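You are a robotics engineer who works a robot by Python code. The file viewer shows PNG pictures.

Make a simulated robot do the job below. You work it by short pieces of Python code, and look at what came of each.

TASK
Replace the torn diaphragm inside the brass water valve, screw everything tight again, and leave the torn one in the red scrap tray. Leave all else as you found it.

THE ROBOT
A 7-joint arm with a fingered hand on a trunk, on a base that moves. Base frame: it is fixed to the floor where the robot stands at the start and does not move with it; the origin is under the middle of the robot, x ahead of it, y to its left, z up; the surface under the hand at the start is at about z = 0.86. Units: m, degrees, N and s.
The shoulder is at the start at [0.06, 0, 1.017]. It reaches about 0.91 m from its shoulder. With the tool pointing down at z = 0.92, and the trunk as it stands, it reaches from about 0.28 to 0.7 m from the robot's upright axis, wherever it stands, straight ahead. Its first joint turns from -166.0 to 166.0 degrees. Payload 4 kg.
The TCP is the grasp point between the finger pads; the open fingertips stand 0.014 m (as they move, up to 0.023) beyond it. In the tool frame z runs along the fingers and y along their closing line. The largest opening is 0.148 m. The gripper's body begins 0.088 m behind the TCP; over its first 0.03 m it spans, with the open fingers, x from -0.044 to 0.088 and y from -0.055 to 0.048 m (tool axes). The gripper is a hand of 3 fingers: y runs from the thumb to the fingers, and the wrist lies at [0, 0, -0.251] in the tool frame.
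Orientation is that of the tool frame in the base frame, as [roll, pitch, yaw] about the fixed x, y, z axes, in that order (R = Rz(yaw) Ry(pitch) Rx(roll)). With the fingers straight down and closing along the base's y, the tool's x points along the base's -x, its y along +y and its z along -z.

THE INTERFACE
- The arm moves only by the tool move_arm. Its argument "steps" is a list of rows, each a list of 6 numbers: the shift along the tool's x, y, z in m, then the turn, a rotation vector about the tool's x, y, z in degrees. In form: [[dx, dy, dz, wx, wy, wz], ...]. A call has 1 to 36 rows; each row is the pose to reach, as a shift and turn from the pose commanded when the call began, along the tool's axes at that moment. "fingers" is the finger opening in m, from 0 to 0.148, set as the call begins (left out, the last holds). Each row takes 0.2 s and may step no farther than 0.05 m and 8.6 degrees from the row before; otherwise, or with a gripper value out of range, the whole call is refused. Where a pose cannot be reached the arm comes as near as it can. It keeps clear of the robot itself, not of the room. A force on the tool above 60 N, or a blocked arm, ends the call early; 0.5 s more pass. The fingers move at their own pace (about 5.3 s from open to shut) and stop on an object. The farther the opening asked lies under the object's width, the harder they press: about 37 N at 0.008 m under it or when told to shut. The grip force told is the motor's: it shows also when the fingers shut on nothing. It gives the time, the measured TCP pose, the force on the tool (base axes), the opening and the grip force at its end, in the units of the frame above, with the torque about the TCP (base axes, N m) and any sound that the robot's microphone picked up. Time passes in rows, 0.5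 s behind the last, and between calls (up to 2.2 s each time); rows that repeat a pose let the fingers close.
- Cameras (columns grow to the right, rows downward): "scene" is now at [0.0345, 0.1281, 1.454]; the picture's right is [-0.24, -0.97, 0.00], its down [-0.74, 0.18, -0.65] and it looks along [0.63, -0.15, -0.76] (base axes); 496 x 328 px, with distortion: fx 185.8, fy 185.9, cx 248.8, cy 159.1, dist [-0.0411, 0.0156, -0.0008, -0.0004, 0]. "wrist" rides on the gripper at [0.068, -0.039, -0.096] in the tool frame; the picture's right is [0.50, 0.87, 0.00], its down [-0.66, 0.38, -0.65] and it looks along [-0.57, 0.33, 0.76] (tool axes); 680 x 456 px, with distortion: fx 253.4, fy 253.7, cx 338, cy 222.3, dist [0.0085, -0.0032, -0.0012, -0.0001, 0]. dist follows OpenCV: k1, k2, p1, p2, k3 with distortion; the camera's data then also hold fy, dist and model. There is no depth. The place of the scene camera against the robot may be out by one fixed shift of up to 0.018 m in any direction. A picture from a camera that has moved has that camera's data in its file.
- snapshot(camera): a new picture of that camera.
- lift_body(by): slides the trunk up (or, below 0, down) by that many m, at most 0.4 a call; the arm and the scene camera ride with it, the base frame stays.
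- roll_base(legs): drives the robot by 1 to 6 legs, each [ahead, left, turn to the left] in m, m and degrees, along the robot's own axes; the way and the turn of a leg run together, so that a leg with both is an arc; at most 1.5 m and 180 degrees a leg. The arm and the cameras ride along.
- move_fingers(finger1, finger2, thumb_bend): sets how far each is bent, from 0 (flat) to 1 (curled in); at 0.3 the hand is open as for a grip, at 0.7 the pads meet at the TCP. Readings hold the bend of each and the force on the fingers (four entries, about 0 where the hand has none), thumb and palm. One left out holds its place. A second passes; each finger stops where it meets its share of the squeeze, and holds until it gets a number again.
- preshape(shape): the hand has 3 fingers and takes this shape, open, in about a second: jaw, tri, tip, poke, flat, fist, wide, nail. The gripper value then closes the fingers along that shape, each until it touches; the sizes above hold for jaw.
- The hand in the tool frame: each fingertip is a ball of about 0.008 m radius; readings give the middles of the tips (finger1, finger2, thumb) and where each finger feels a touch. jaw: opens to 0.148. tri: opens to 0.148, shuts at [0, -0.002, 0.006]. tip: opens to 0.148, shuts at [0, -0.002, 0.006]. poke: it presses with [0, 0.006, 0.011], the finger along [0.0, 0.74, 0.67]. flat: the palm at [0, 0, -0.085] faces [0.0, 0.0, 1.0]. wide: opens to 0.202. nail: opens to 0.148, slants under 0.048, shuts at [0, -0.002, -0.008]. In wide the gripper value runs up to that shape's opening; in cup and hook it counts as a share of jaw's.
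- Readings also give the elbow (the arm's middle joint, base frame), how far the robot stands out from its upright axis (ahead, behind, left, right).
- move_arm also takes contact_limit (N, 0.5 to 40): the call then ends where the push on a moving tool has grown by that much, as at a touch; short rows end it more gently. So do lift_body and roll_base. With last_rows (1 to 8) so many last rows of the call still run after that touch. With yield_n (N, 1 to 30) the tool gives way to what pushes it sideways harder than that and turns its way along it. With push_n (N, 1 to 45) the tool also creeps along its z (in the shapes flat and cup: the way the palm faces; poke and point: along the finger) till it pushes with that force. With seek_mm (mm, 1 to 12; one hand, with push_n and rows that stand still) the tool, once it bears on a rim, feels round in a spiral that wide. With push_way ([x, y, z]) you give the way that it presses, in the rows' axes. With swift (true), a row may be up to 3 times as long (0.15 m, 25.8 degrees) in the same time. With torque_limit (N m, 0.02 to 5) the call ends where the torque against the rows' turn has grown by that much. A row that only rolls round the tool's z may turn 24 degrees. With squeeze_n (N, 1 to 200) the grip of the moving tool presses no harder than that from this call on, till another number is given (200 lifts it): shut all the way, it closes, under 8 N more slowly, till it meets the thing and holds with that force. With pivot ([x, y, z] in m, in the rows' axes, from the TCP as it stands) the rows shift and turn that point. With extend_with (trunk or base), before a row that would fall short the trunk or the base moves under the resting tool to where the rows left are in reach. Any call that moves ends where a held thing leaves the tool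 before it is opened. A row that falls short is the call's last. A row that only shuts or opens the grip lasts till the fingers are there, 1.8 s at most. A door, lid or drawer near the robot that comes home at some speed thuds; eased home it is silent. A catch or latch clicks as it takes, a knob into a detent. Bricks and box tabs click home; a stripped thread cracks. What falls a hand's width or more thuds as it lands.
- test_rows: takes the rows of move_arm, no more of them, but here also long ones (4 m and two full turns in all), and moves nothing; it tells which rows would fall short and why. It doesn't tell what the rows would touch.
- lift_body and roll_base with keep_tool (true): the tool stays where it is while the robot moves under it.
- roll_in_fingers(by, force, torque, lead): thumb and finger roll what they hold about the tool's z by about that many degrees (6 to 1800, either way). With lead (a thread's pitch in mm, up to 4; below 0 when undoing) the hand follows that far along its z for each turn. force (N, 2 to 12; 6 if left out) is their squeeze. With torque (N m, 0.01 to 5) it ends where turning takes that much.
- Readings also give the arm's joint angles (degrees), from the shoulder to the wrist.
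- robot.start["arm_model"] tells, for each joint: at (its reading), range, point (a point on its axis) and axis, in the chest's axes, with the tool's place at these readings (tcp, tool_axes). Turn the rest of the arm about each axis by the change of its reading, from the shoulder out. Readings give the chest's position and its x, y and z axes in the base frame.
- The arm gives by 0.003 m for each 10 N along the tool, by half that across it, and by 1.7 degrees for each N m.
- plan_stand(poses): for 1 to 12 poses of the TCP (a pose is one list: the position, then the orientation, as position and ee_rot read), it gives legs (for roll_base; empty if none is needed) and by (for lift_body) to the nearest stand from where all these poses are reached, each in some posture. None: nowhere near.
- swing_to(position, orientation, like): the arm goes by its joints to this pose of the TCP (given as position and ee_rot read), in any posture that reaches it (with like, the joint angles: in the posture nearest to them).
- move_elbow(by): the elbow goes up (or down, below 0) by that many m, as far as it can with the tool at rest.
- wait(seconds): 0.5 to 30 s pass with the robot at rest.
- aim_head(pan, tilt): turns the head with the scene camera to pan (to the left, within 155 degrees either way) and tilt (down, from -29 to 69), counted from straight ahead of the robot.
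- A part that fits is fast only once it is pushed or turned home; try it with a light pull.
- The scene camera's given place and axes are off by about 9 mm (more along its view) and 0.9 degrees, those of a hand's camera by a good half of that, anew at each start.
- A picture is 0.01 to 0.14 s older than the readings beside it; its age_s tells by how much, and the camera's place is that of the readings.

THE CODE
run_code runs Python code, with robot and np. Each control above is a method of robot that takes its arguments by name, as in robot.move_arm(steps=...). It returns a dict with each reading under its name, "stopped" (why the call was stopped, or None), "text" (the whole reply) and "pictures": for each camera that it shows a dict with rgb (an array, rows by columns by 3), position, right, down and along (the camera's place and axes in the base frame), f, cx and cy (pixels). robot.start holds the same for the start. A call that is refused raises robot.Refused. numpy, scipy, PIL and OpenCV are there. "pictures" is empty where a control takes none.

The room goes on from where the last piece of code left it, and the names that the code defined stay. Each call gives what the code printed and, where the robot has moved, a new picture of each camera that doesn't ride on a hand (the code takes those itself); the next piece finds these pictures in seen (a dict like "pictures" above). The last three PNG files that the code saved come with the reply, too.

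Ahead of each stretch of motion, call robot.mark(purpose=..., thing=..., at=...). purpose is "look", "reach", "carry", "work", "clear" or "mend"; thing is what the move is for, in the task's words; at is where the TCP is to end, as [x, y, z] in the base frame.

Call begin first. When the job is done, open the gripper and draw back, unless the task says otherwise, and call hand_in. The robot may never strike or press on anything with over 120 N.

Request:
begin()

```text
The code runs in /workdir/runs/start0.
time_s: 0.0
position: [0.3858, -0.0855, 1.0983]
ee_rot: [179.9, 0.0, 180.0]
ft_force: [0.1, 0.0, -1.1]
moment: [0.0, -0.03, -0.01]
grip_width: 0.1478
grip_force: 0.1
shape: jaw
bend: [0.3, 0.3, 0.3]
finger forces: [0.1, 0.0, 0.1, 0.0, 0.0, 0.0]
fingertips: [[0.0704, 0.0405, 0.0066], [-0.0714, 0.0409, 0.0061], [0.0005, -0.082, 0.006]]
joint angles: [-4.6, -4.4, -18.1, 101.7, -1.4, 82.4, -103.3]
elbow: [0.0693, -0.0102, 1.3537]
trunk travel left (down, up): [-0.452, 0.138]
robot x, y, heading: [0.0035, -0.0039, 0.1]
stands out: [0.469, 0.285, 0.322, 0.261]
chest position: [0.0004, 0.0004, 1.0168]
chest axes: [[1.0, 0.0, 0.0], [0.0, 1.0, 0.0], [0.0, 0.0, 1.0]]
head pan, tilt: [-13.7, 49.7]
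at 0 s; pictures: scene
```

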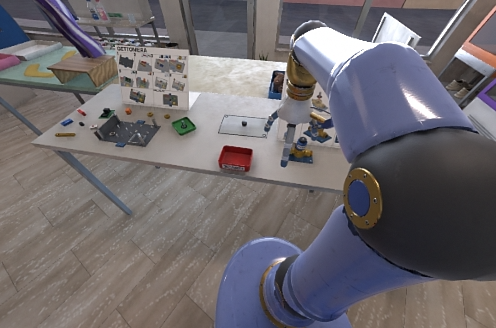

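```python
from PIL import Image
import cv2, json
print(robot.start.keys())
print({k:v for k,v in robot.start.items() if k not in('pictures','text')})
def save(p,name,scale=2,crop=None):
    im=p['rgb'] if isinstance(p,dict) else p
    if crop: im=im[crop[1]:crop[3],crop[0]:crop[2]]
    Image.fromarray(im.astype(np.uint8)).resize((int(im.shape[1]*scale),int(im.shape[0]*scale)),Image.LANCZOS).save(name)
s=robot.snapshot(camera='scene'); w=robot.snapshot(camera='wrist')
print(s.keys())
S0=s['pictures']['scene'];W0=w['pictures']['wrist']
print({k:v for k,v in S0.items() if k!='rgb'});print({k:v for k,v in W0.items() if k!='rgb'})
save(S0,'s.png',3);save(W0,'w.png',2);save(S0,'sc.png',7,(200,60,360,190))
```

```text
dict_keys(['stopped', 'text', 'time_s', 'position', 'ee_rot', 'ft_force', 'moment', 'grip_width', 'grip_force', 'shape', 'bend', 'finger forces', 'fingertips', 'joint angles', 'elbow', 'trunk travel left (down, up)', 'robot x, y, heading', 'stands out', 'chest position', 'chest axes', 'head pan, tilt', 'pictures', 'arm_model'])
{'stopped': None, 'time_s': 0.0, 'position': [0.3858, -0.0855, 1.0983], 'ee_rot': [179.9, 0.0, 180.0], 'ft_force': [0.1, 0.0, -1.1], 'moment': [0.0, -0.03, -0.01], 'grip_width': 0.1478, 'grip_force': 0.1, 'shape': 'jaw', 'bend': [0.3, 0.3, 0.3], 'finger forces': [0.1, 0.0, 0.1, 0.0, 0.0, 0.0], 'fingertips': [[0.0704, 0.0405, 0.0066], [-0.0714, 0.0409, 0.0061], [0.0005, -0.082, 0.006]], 'joint angles': [-4.6, -4.4, -18.1, 101.7, -1.4, 82.4, -103.3], 'elbow': [0.0693, -0.0102, 1.3537], 'trunk travel left (down, up)': [-0.452, 0.138], 'robot x, y, heading': [0.0035, -0.0039, 0.1], 'stands out': [0.469, 0.285, 0.322, 0.261], 'chest position': [0.0004, 0.0004, 1.0168], 'chest axes': [[1.0, 0.0, 0.0], [0.0, 1.0, 0.0], [0.0, 0.0, 1.0]], 'head pan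, tilt': [-13.7, 49.7], 'arm_model': {'at': [-4.63, -4.36, -18.15, 101.7, -1.37, 82.45, -103.3], 'range': [[-164.0, 164.0], [-84.0, 118.0], [-147.0, 147.0], [2.0, 147.0], [-164.0, 164.0], [-115.0, 115.0], [-172.0, 172.0]], 'point': [[0.06, 0.0, -0.1617], [0.06, 0.0, 0.0002], [0.0523, -0.0007, 0.1009], [0.0699, -0.0107, 0.3385], [0.1742, -0.0362, 0.361], [0.3863, -0.0863, 0.3321], [0.3863, -0.0863, 0.2621]], 'axis': [[0.0, 0.0, -1.0], [-0.0807, 0.9967, 0.0], [-0.0758, -0.0062, 0.9971], [0.2329, 0.9722, 0.0237], [0.9648, -0.2279, -0.1314], [0.2299, 0.9732, 0.0001], [0.0, 0.0001, -1.0]], 'slides': [False, False, False, False, False, False, False], 'tcp': [0.3864, -0.0863, 0.0815], 'tool_axes': [[-1.0, -0.0001, 0.0], [-0.0001, 1.0, 0.0001], [0.0, 0.0001, -1.0]]}}
dict_keys(['stopped', 'text', 'taken', 'pictures'])
{'position': array([0.0345, 0.1281, 1.454 ]), 'right': array([-0.2364, -0.9717,  0.    ]), 'down': array([-0.7409,  0.1802, -0.647 ]), 'along': array([ 0.6286, -0.153 , -0.7625]), 'f': 185.8, 'cx': 248.8, 'cy': 159.1, 'fy': 185.9, 'dist': array([-0.0411,  0.0156, -0.0008, -0.0004,  0.    ]), 'model': 'radial', 'age_s': 0.025}
{'position': array([ 0.3179, -0.1268,  1.1941]), 'right': array([-0.5013,  0.8653,  0.0011]), 'down': array([0.6552, 0.3788, 0.6535]), 'along': array([ 0.5651,  0.3284, -0.7569]), 'f': 253.4, 'cx': 338.0, 'cy': 222.3, 'fy': 253.7, 'dist': array([ 0.0085, -0.0032, -0.0012, -0.0001,  0.    ]), 'model': 'radial', 'age_s': 0.039}
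at 0 s; pictures: s.png, w.png, sc.png
```

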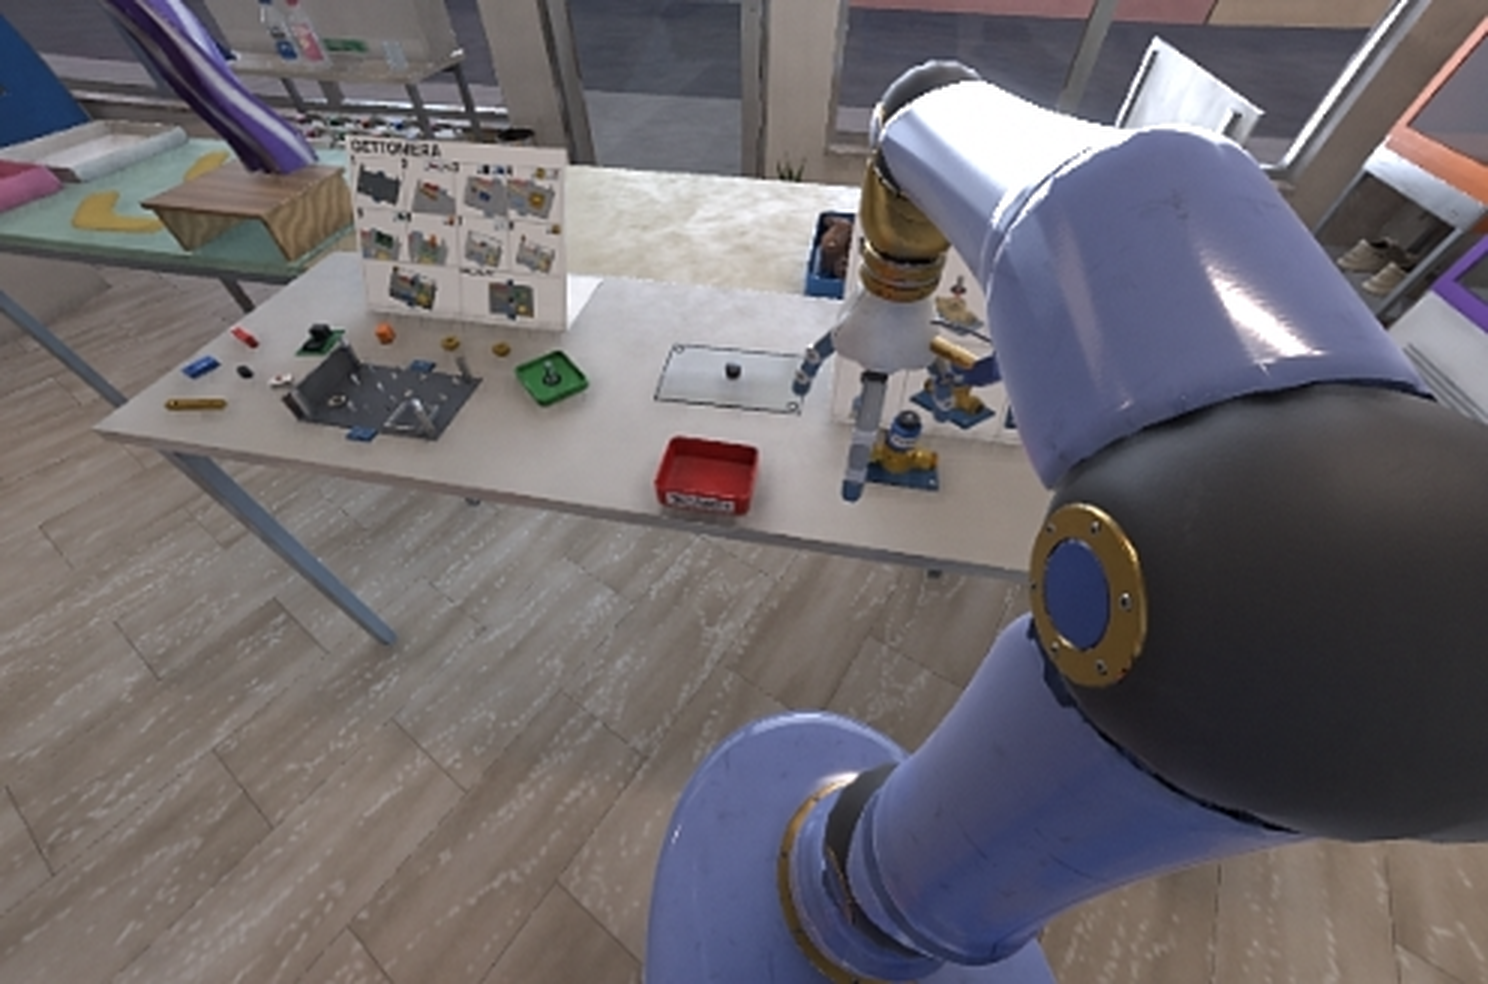

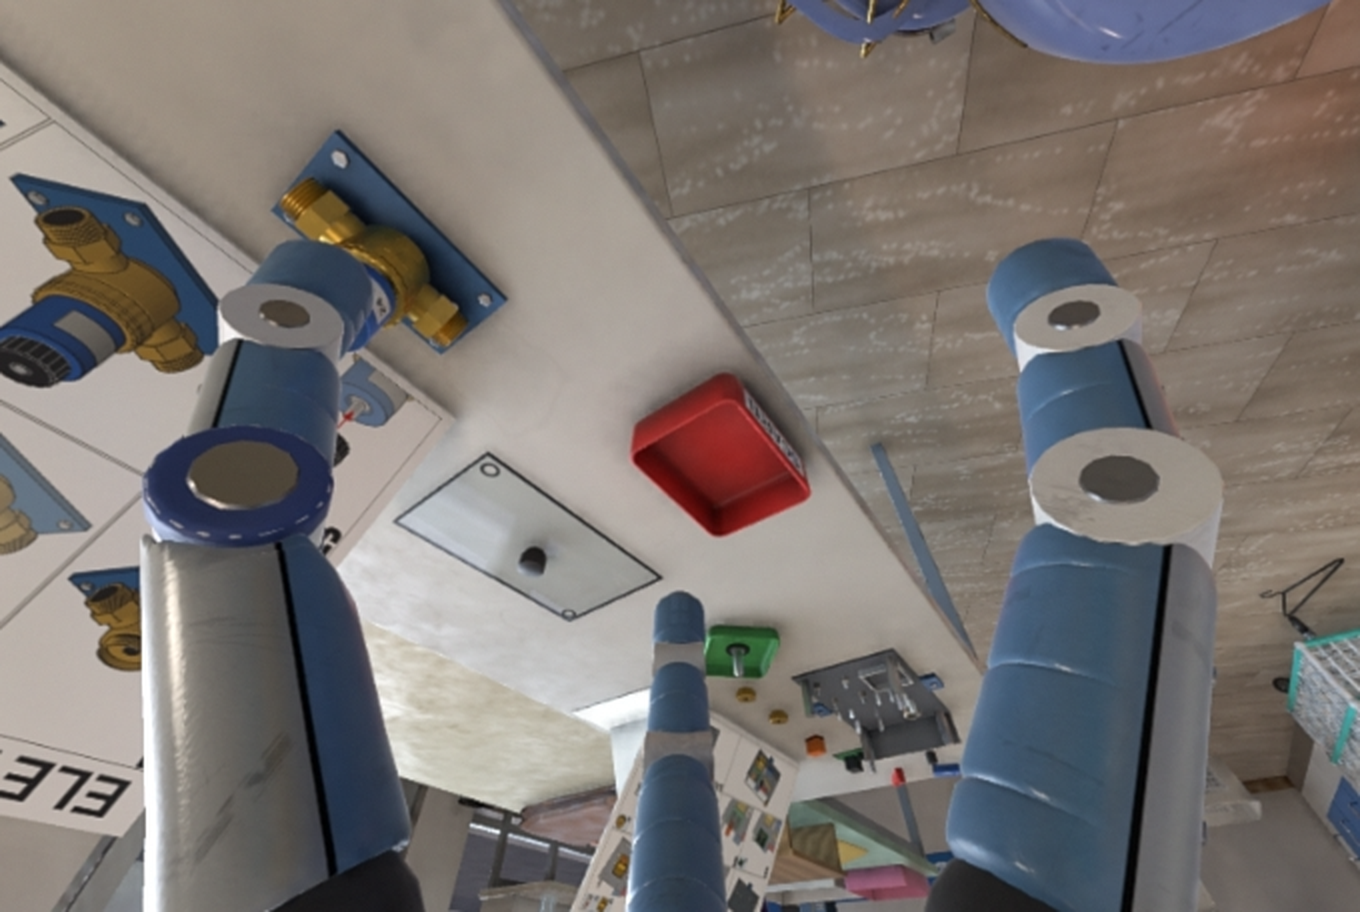

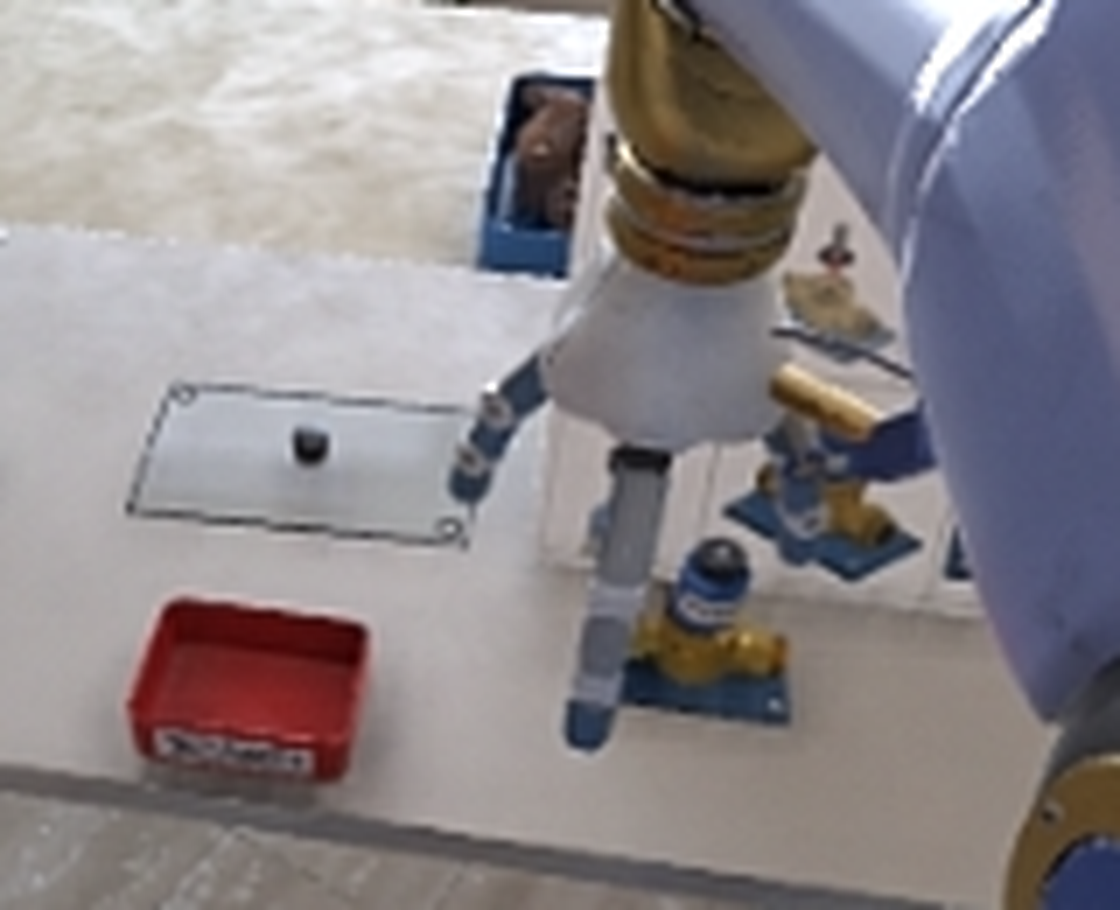

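```python
from scipy.spatial.transform import Rotation as Rot
def ray(p,u,v):
    K=np.array([[p['f'],0,p['cx']],[0,p.get('fy',p['f']),p['cy']],[0,0,1]])
    x,y=cv2.undistortPoints(np.array([[[u,v]]],float),K,np.array(p['dist'],float))[0,0]
    d=x*np.array(p['right'])+y*np.array(p['down'])+np.array(p['along'])
    return np.array(p['position']),d/np.linalg.norm(d)
def onz(p,u,v,z):
    o,d=ray(p,u,v); return o+d*(z-o[2])/d[2]
def proj(p,P):
    P=np.atleast_2d(np.array(P,float))-np.array(p['position'])
    c=np.stack([P@p['right'],P@p['down'],P@p['along']],1)
    K=np.array([[p['f'],0,p['cx']],[0,p.get('fy',p['f']),p['cy']],[0,0,1]])
    return cv2.projectPoints(c,np.zeros(3),np.zeros(3),K,np.array(p['dist'],float))[0][:,0]
def tri(obs):
    A=np.zeros((3,3));b=np.zeros(3);rs=[]
    for p,u,v in obs:
        o,d=ray(p,u,v);M=np.eye(3)-np.outer(d,d);A+=M;b+=M@o;rs.append((o,M))
    X=np.linalg.solve(A,b)
    return X.round(4),[round(float(np.linalg.norm(M@(X-o))),4) for o,M in rs]
def U(x,y,s,c=(0,0)): return ((x+.5)/s-.5+c[0],(y+.5)/s-.5+c[1])
for n,a,b in [('matNL',(655,400),(661,578)),('matFL',(673,344),(570,620)),('matNR',(800,414),(489,453)),('knob',(733,368),(531,565)),('plateNR',(938,490),(337,130)),('green',(551,378),(738,653)),('boardL',(832,422),(455,418))]:
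    print(n,tri([(S0,*U(*a,3)),(W0,*U(*b,2))]),onz(S0,*U(*a,3),.86).round(3),onz(W0,*U(*b,2),.86).round(3))
def topview(p,x0,x1,y0,y1,z,res=0.0005):
    xs=np.arange(x1,x0,-res);ys=np.arange(y1,y0,-res)
    Y,X=np.meshgrid(ys,xs)
    uv=proj(p,np.stack([X.ravel(),Y.ravel(),np.full(X.size,z)],1)).reshape(*X.shape,2).astype(np.float32)
    return cv2.remap(p['rgb'].astype(np.uint8),uv[...,0],uv[...,1],cv2.INTER_CUBIC)
save(topview(W0,.3,.75,-.3,.55,.86,.0006),'t.png',1)
save(np.rot90(W0['rgb'][30:430,0:280],2),'w.png',3)
save(S0,'sc.png',10,(140,95,260,150))
```

```text
matNL (array([0.7548, 0.1111, 0.8409]), [0.0103, 0.0103]) [0.717 0.113 0.86 ] [0.747 0.102 0.86 ]
matFL (array([0.9013, 0.0575, 0.8381]), [0.0088, 0.0088]) [0.856 0.063 0.86 ] [0.881 0.047 0.86 ]
matNR (array([ 0.6853, -0.1194,  0.8201]), [0.0094, 0.0094]) [ 0.632 -0.101  0.86 ] [ 0.658 -0.12   0.86 ]
knob (array([ 0.7895, -0.0309,  0.8533]), [0.0098, 0.0098]) [ 0.766 -0.025  0.86 ] [ 0.797 -0.033  0.86 ]
plateNR (array([ 0.5003, -0.2995,  0.7712]), [0.0032, 0.0032]) [ 0.441 -0.242  0.86 ] [ 0.46  -0.265  0.86 ]
green (array([0.8381, 0.2759, 0.8534]), [0.01, 0.01]) [0.813 0.274 0.86 ] [0.846 0.275 0.86 ]
boardL (array([ 0.6412, -0.1577,  0.8363]), [0.011, 0.011]) [ 0.603 -0.144  0.86 ] [ 0.634 -0.156  0.86 ]
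at 0 s; pictures: t.png, w.png, sc.png
```

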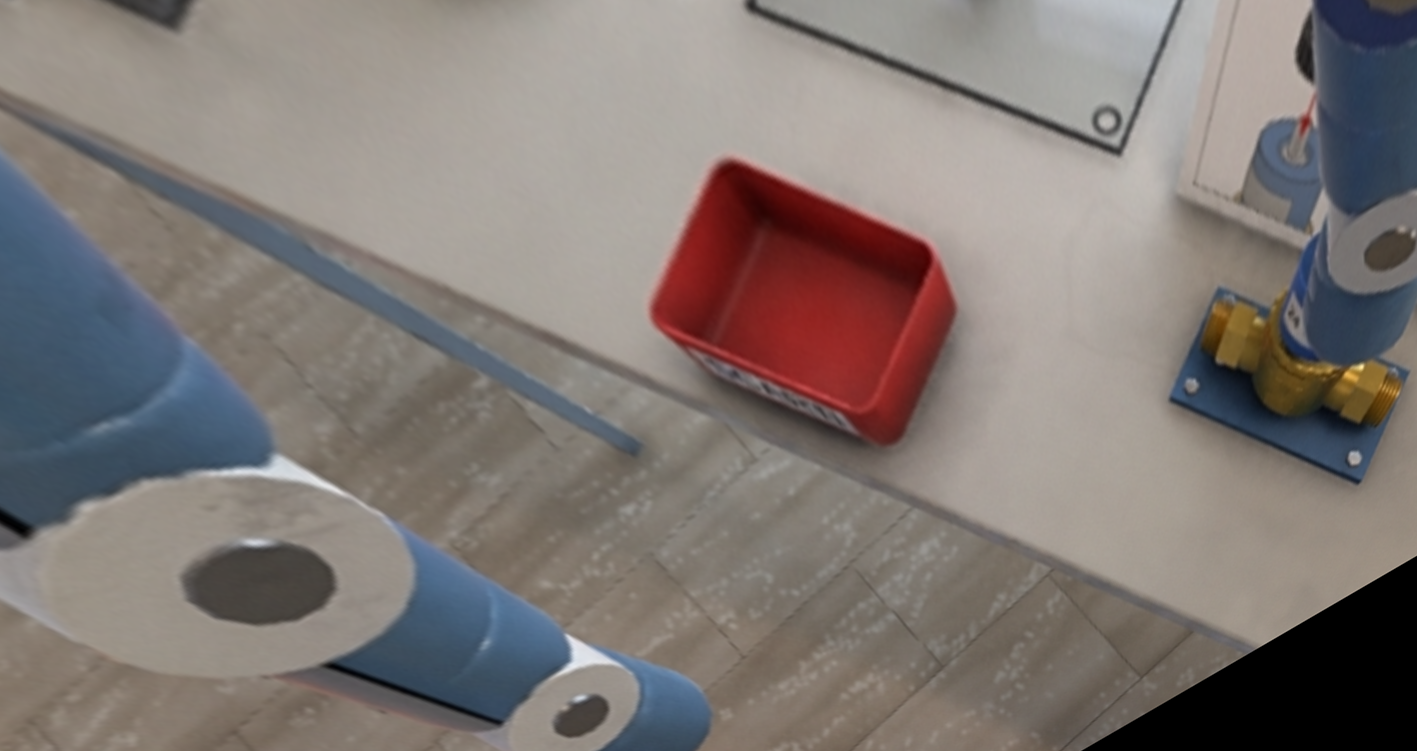

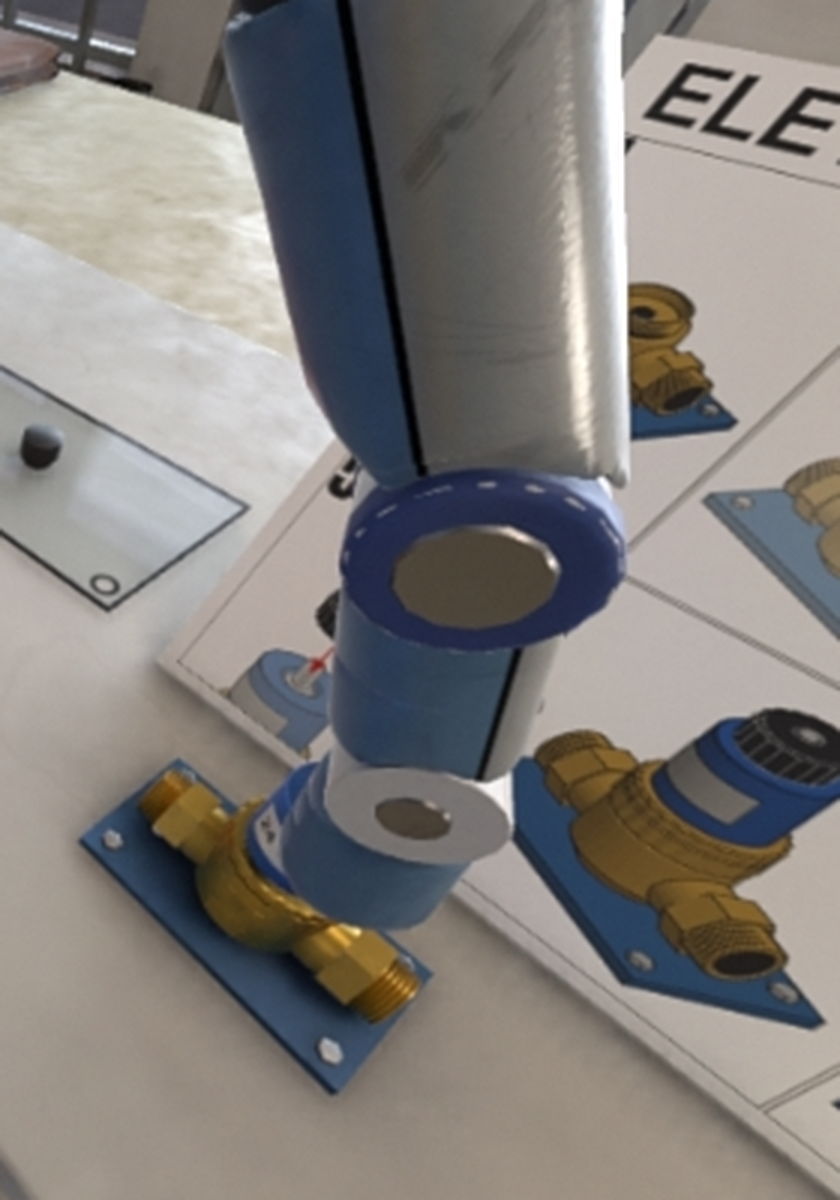

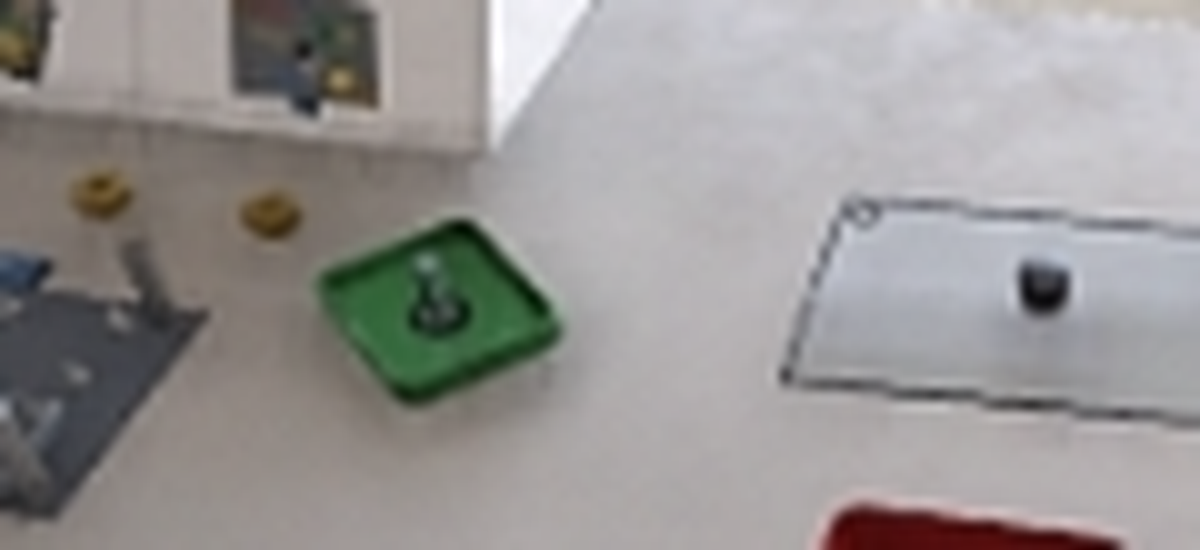

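```python
def Rd(yaw,tilt=None):
    return Rot.from_euler('xyz',[180,0,yaw],degrees=True)
CP=np.array([0.3864,-0.0863,1.0983]);CR=Rd(180)
LOG=[]
def show(r):
    print({k:r[k] for k in ('stopped','time_s','position','ee_rot','ft_force','moment','grip_width','grip_force','finger forces','fingertips','joint angles') if k in r})
def sync(r,rot=False):
    global CP,CR
    CP=np.array(r['position'],float)
    if rot: CR=Rot.from_euler('xyz',r['ee_rot'],degrees=True)
def rows_from(poses):
    return [list(map(float,CR.inv().apply(p-CP)))+list(map(float,(CR.inv()*R).as_rotvec(degrees=True))) for p,R in poses]
def line(p0,R0,p1,R1,step=.03,astep=7,ease=True,n=None):
    p0=np.array(p0,float);p1=np.array(p1,float)
    rv=(R0.inv()*R1).as_rotvec();a=np.degrees(np.linalg.norm(rv))
    m=max(np.linalg.norm(p1-p0)/step,a/astep)
    if n is None: n=max(1,int(np.ceil(m+(2 if ease and m>1 else 0))))
    w=np.ones(n)
    if ease and n>=4: w[0]=w[-1]=1/3;w[1]=w[-2]=2/3
    s=np.cumsum(w)/w.sum()
    return [(p0+(p1-p0)*k,R0*Rot.from_rotvec(rv*k)) for k in s]
def run(poses,quiet=False,**kw):
    global CP,CR,last
    r=robot.move_arm(steps=rows_from(poses),**kw);last=r
    CP,CR=np.array(poses[-1][0],float),poses[-1][1]
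    if not quiet: show(r);print('cmd',CP.round(4),'err',(np.array(r['position'])-CP).round(4))
    if r['stopped']: print(r['text'])
    return r
def go(p,R=None,step=.03,astep=7,hold=0,n=None,**kw):
    R=CR if R is None else R
    ps=line(CP,CR,p,R,step,astep,n=n);ps+=[ps[-1]]*hold
    return run(ps,**kw)
PICS={'W0':W0}
W0['CP']=CP.copy();W0['CR']=CR
def wsnap(name):
    p=robot.snapshot(camera='wrist')['pictures']['wrist'];p['CP']=CP.copy();p['CR']=CR;PICS[name]=p;return p
def saveR(p,name,scale=2,crop=None):
    im=p['rgb']
    if crop: im=im[crop[1]:crop[3],crop[0]:crop[2]]
    save(np.rot90(im,2),name,scale)
tgt=[0.405,-0.20,1.10]
robot.mark(purpose='look',thing='brass water valve and its instruction board',at=tgt)
r=go(tgt,Rd(127))
print(r['text'])
W1=wsnap('W1');saveR(W1,'w.png',2.4)
```

```text
{'stopped': None, 'time_s': 2.4, 'position': [0.4063, -0.201, 1.0989], 'ee_rot': [-180.0, -0.1, 127.0], 'ft_force': [1.2, 0.2, -1.1], 'moment': [-0.06, 0.0, -0.01], 'grip_width': 0.1478, 'grip_force': 0.1, 'finger forces': [0.0, 0.0, 0.0, 0.0, 0.1, 0.0], 'fingertips': [[0.0704, 0.0405, 0.0066], [-0.0714, 0.0409, 0.0061], [0.0005, -0.082, 0.006]], 'joint angles': [5.7, 7.4, -27.5, 89.2, 3.4, 84.5, -70.3]}
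cmd [ 0.405 -0.2    1.1  ] err [ 0.0013 -0.001  -0.0011]
time_s: 2.4
position: [0.4063, -0.201, 1.0989]
ee_rot: [-180.0, -0.1, 127.0]
ft_force: [1.2, 0.2, -1.1]
moment: [-0.06, 0.0, -0.01]
grip_width: 0.1478
grip_force: 0.1
shape: jaw
bend: [0.3, 0.3, 0.3]
finger forces: [0.0, 0.0, 0.0, 0.0, 0.1, 0.0]
fingertips: [[0.0704, 0.0405, 0.0066], [-0.0714, 0.0409, 0.0061], [0.0005, -0.082, 0.006]]
joint angles: [5.7, 7.4, -27.5, 89.2, 3.4, 84.5, -70.3]
elbow: [0.1322, -0.0232, 1.3471]
joints allow a turn about the tool's z of: [290.0, -100.0]
trunk travel left (down, up): [-0.452, 0.138]
robot x, y, heading: [0.0035, -0.0039, 0.1]
stands out: [0.492, 0.285, 0.322, 0.262]
chest position: [0.0004, 0.0004, 1.0168]
chest axes: [[1.0, 0.0, 0.0], [0.0, 1.0, 0.0], [0.0, 0.0, 1.0]]
head pan, tilt: [-13.7, 49.7]
at 2 s; pictures: scene, w.png
```

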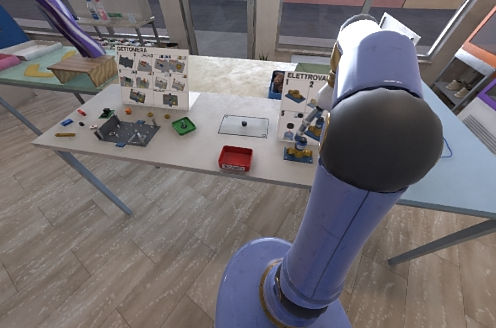

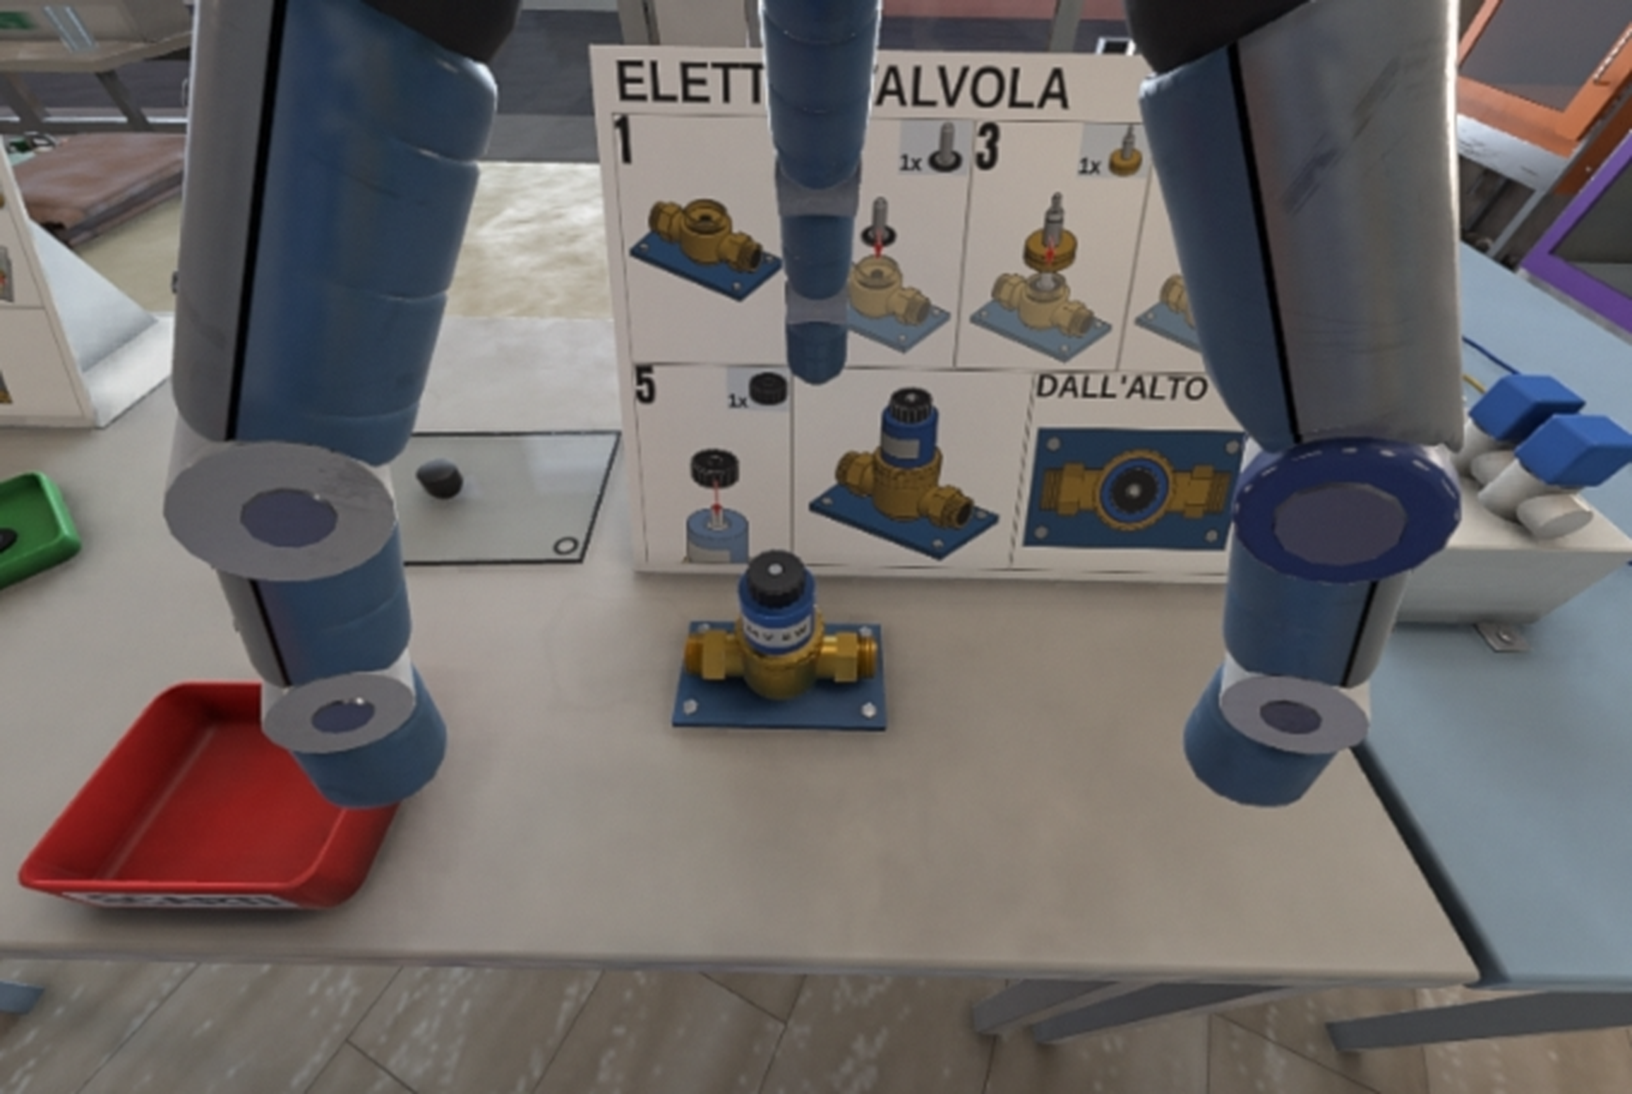

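```python
def wsnap(name,n=6):
    ps=[robot.snapshot(camera='wrist')['pictures']['wrist'] for i in range(n)]
    p=ps[-1];p['rgb']=np.mean([q['rgb'].astype(float) for q in ps],0).round().astype(np.uint8)
    p['CP']=CP.copy();p['CR']=CR;PICS[name]=p;return p
W1=wsnap('W1');print({k:v for k,v in W1.items() if k!='rgb'})
def crop(p,name,x0,y0,x1,y1,s,g=1.0):
    # coordinates in the 180-degree rotated picture
    im=np.rot90(p['rgb'],2)[y0:y1,x0:x1]
    im=255*(im/255.)**g
    save(im,name,s)
def V(x,y,s,c=(0,0)):
    u,v=U(x,y,s,c);return (679-u,455-v)
crop(W1,'a.png',250,40,510,160,6)
crop(W1,'b.png',250,145,530,245,6)
crop(W1,'c.png',270,220,380,310,12,.8)
```

```text
{'position': array([ 0.334 , -0.17  ,  1.1968]), 'right': array([ 0.3901,  0.9208, -0.0015]), 'down': array([ 0.6983, -0.2948,  0.6523]), 'along': array([ 0.6001, -0.2555, -0.758 ]), 'f': 253.4, 'cx': 338.0, 'cy': 222.3, 'fy': 253.7, 'dist': array([ 0.0085, -0.0032, -0.0012, -0.0001,  0.    ]), 'model': 'radial', 'age_s': 0.03, 'CP': array([ 0.405, -0.2  ,  1.1  ]), 'CR': Rotation.from_matrix(array([[-6.01815023e-01,  7.98635510e-01,  9.78046421e-17],
                            [ 7.98635510e-01,  6.01815023e-01,  7.37010842e-17],
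                            [-6.16297582e-33,  1.22464680e-16, -1.00000000e+00]]))}
at 2 s; pictures: a.png, b.png, c.png
```

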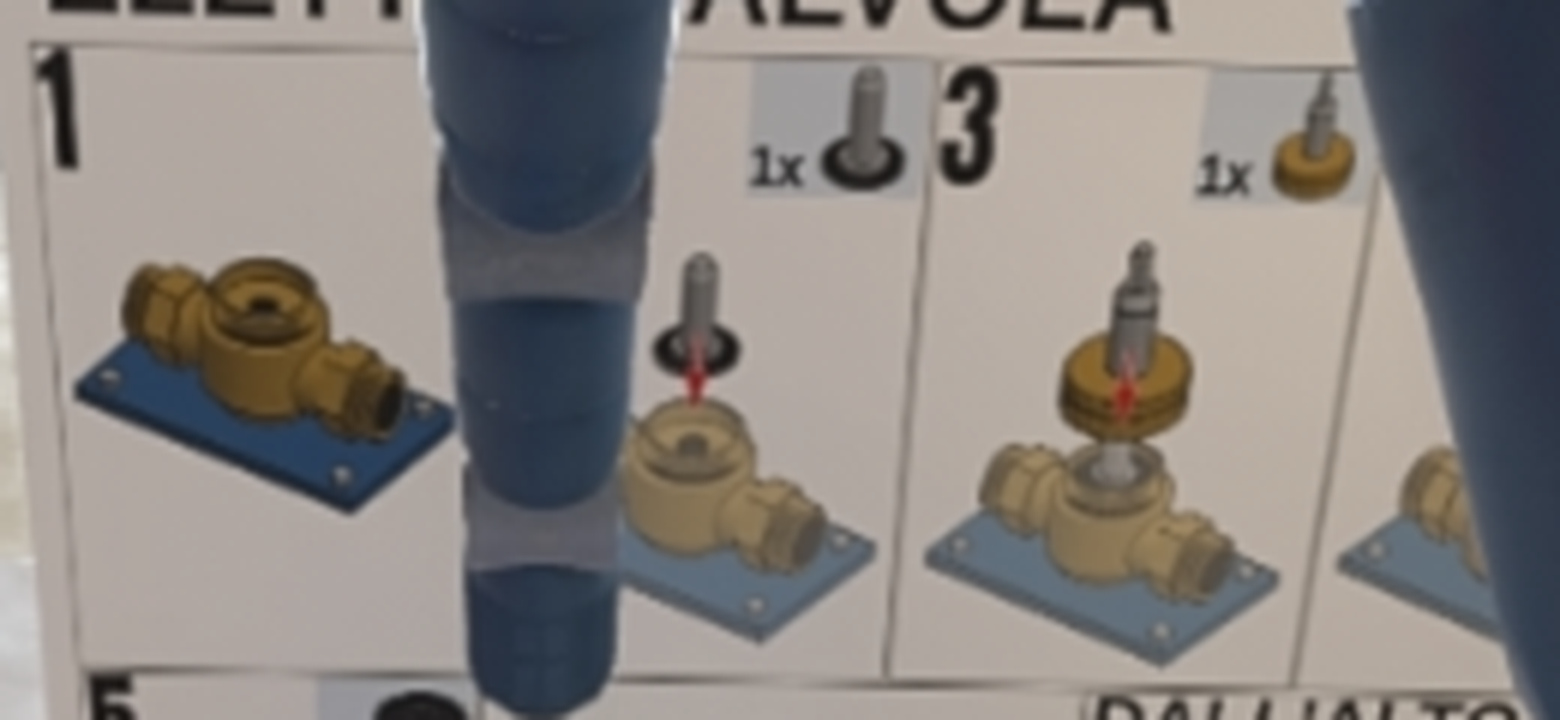

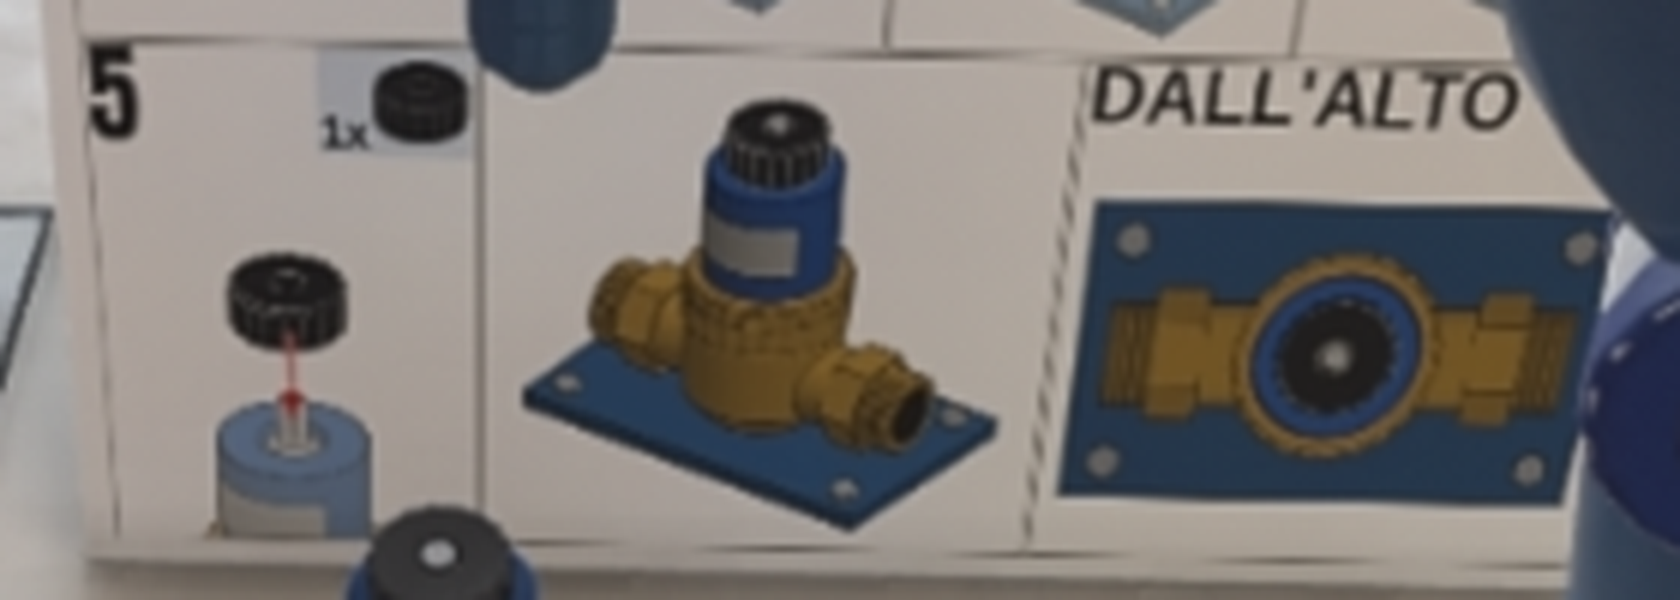

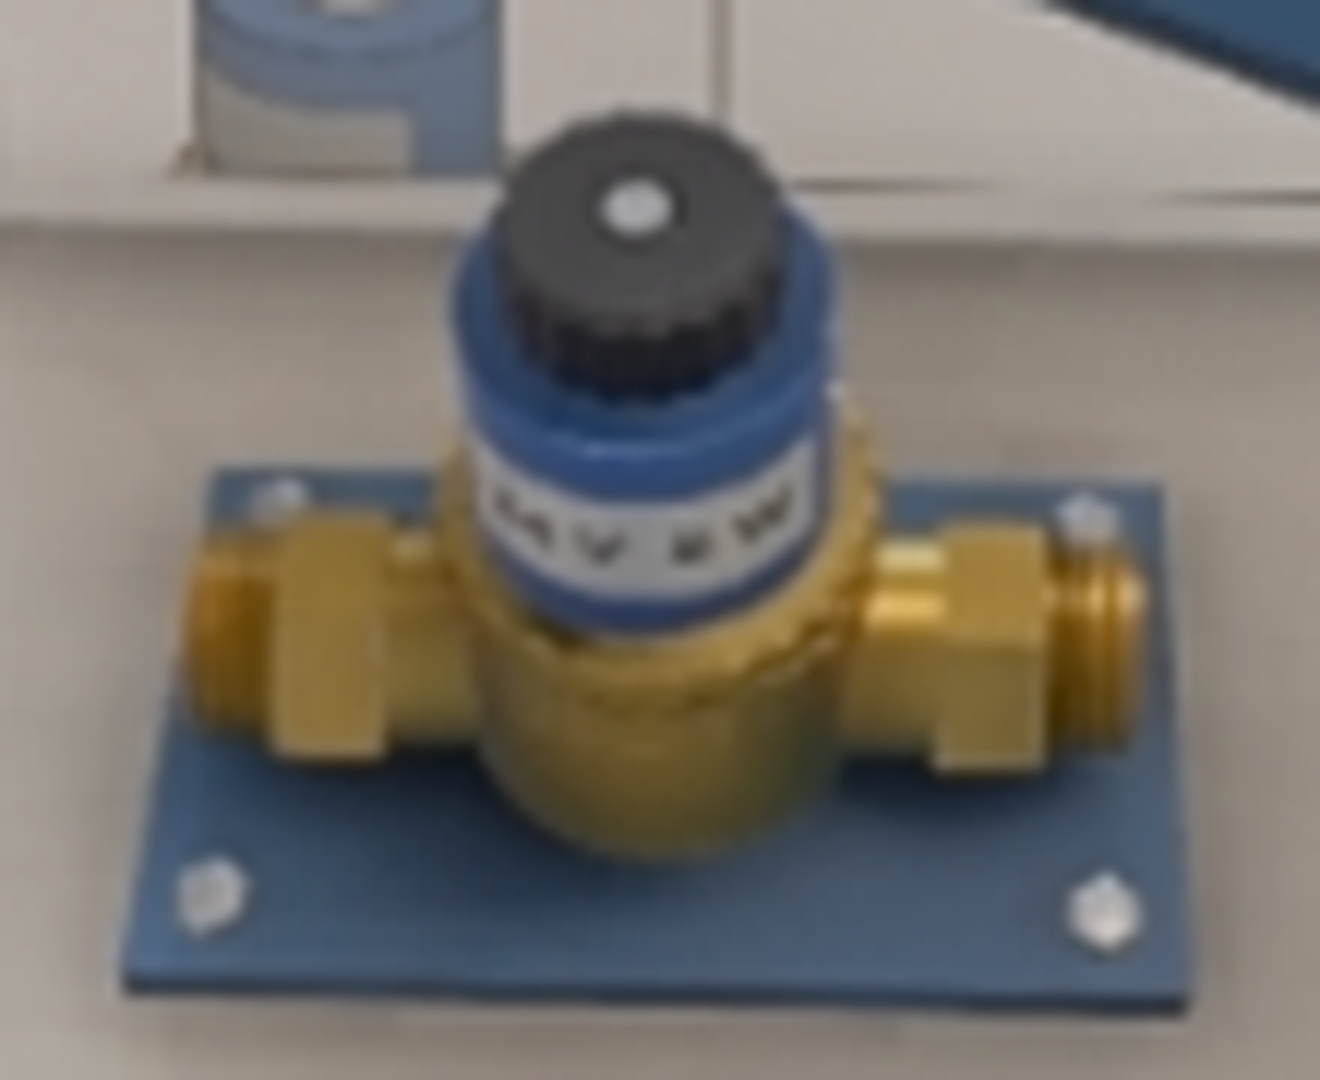

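```python
crop(W0,'a.png',410,265,560,400,9,.8)
crop(W0,'b.png',330,130,500,260,8,.8)
crop(W1,'c.png',160,165,290,250,10,.8)
```

```text
at 2 s; pictures: a.png, b.png, c.png
```

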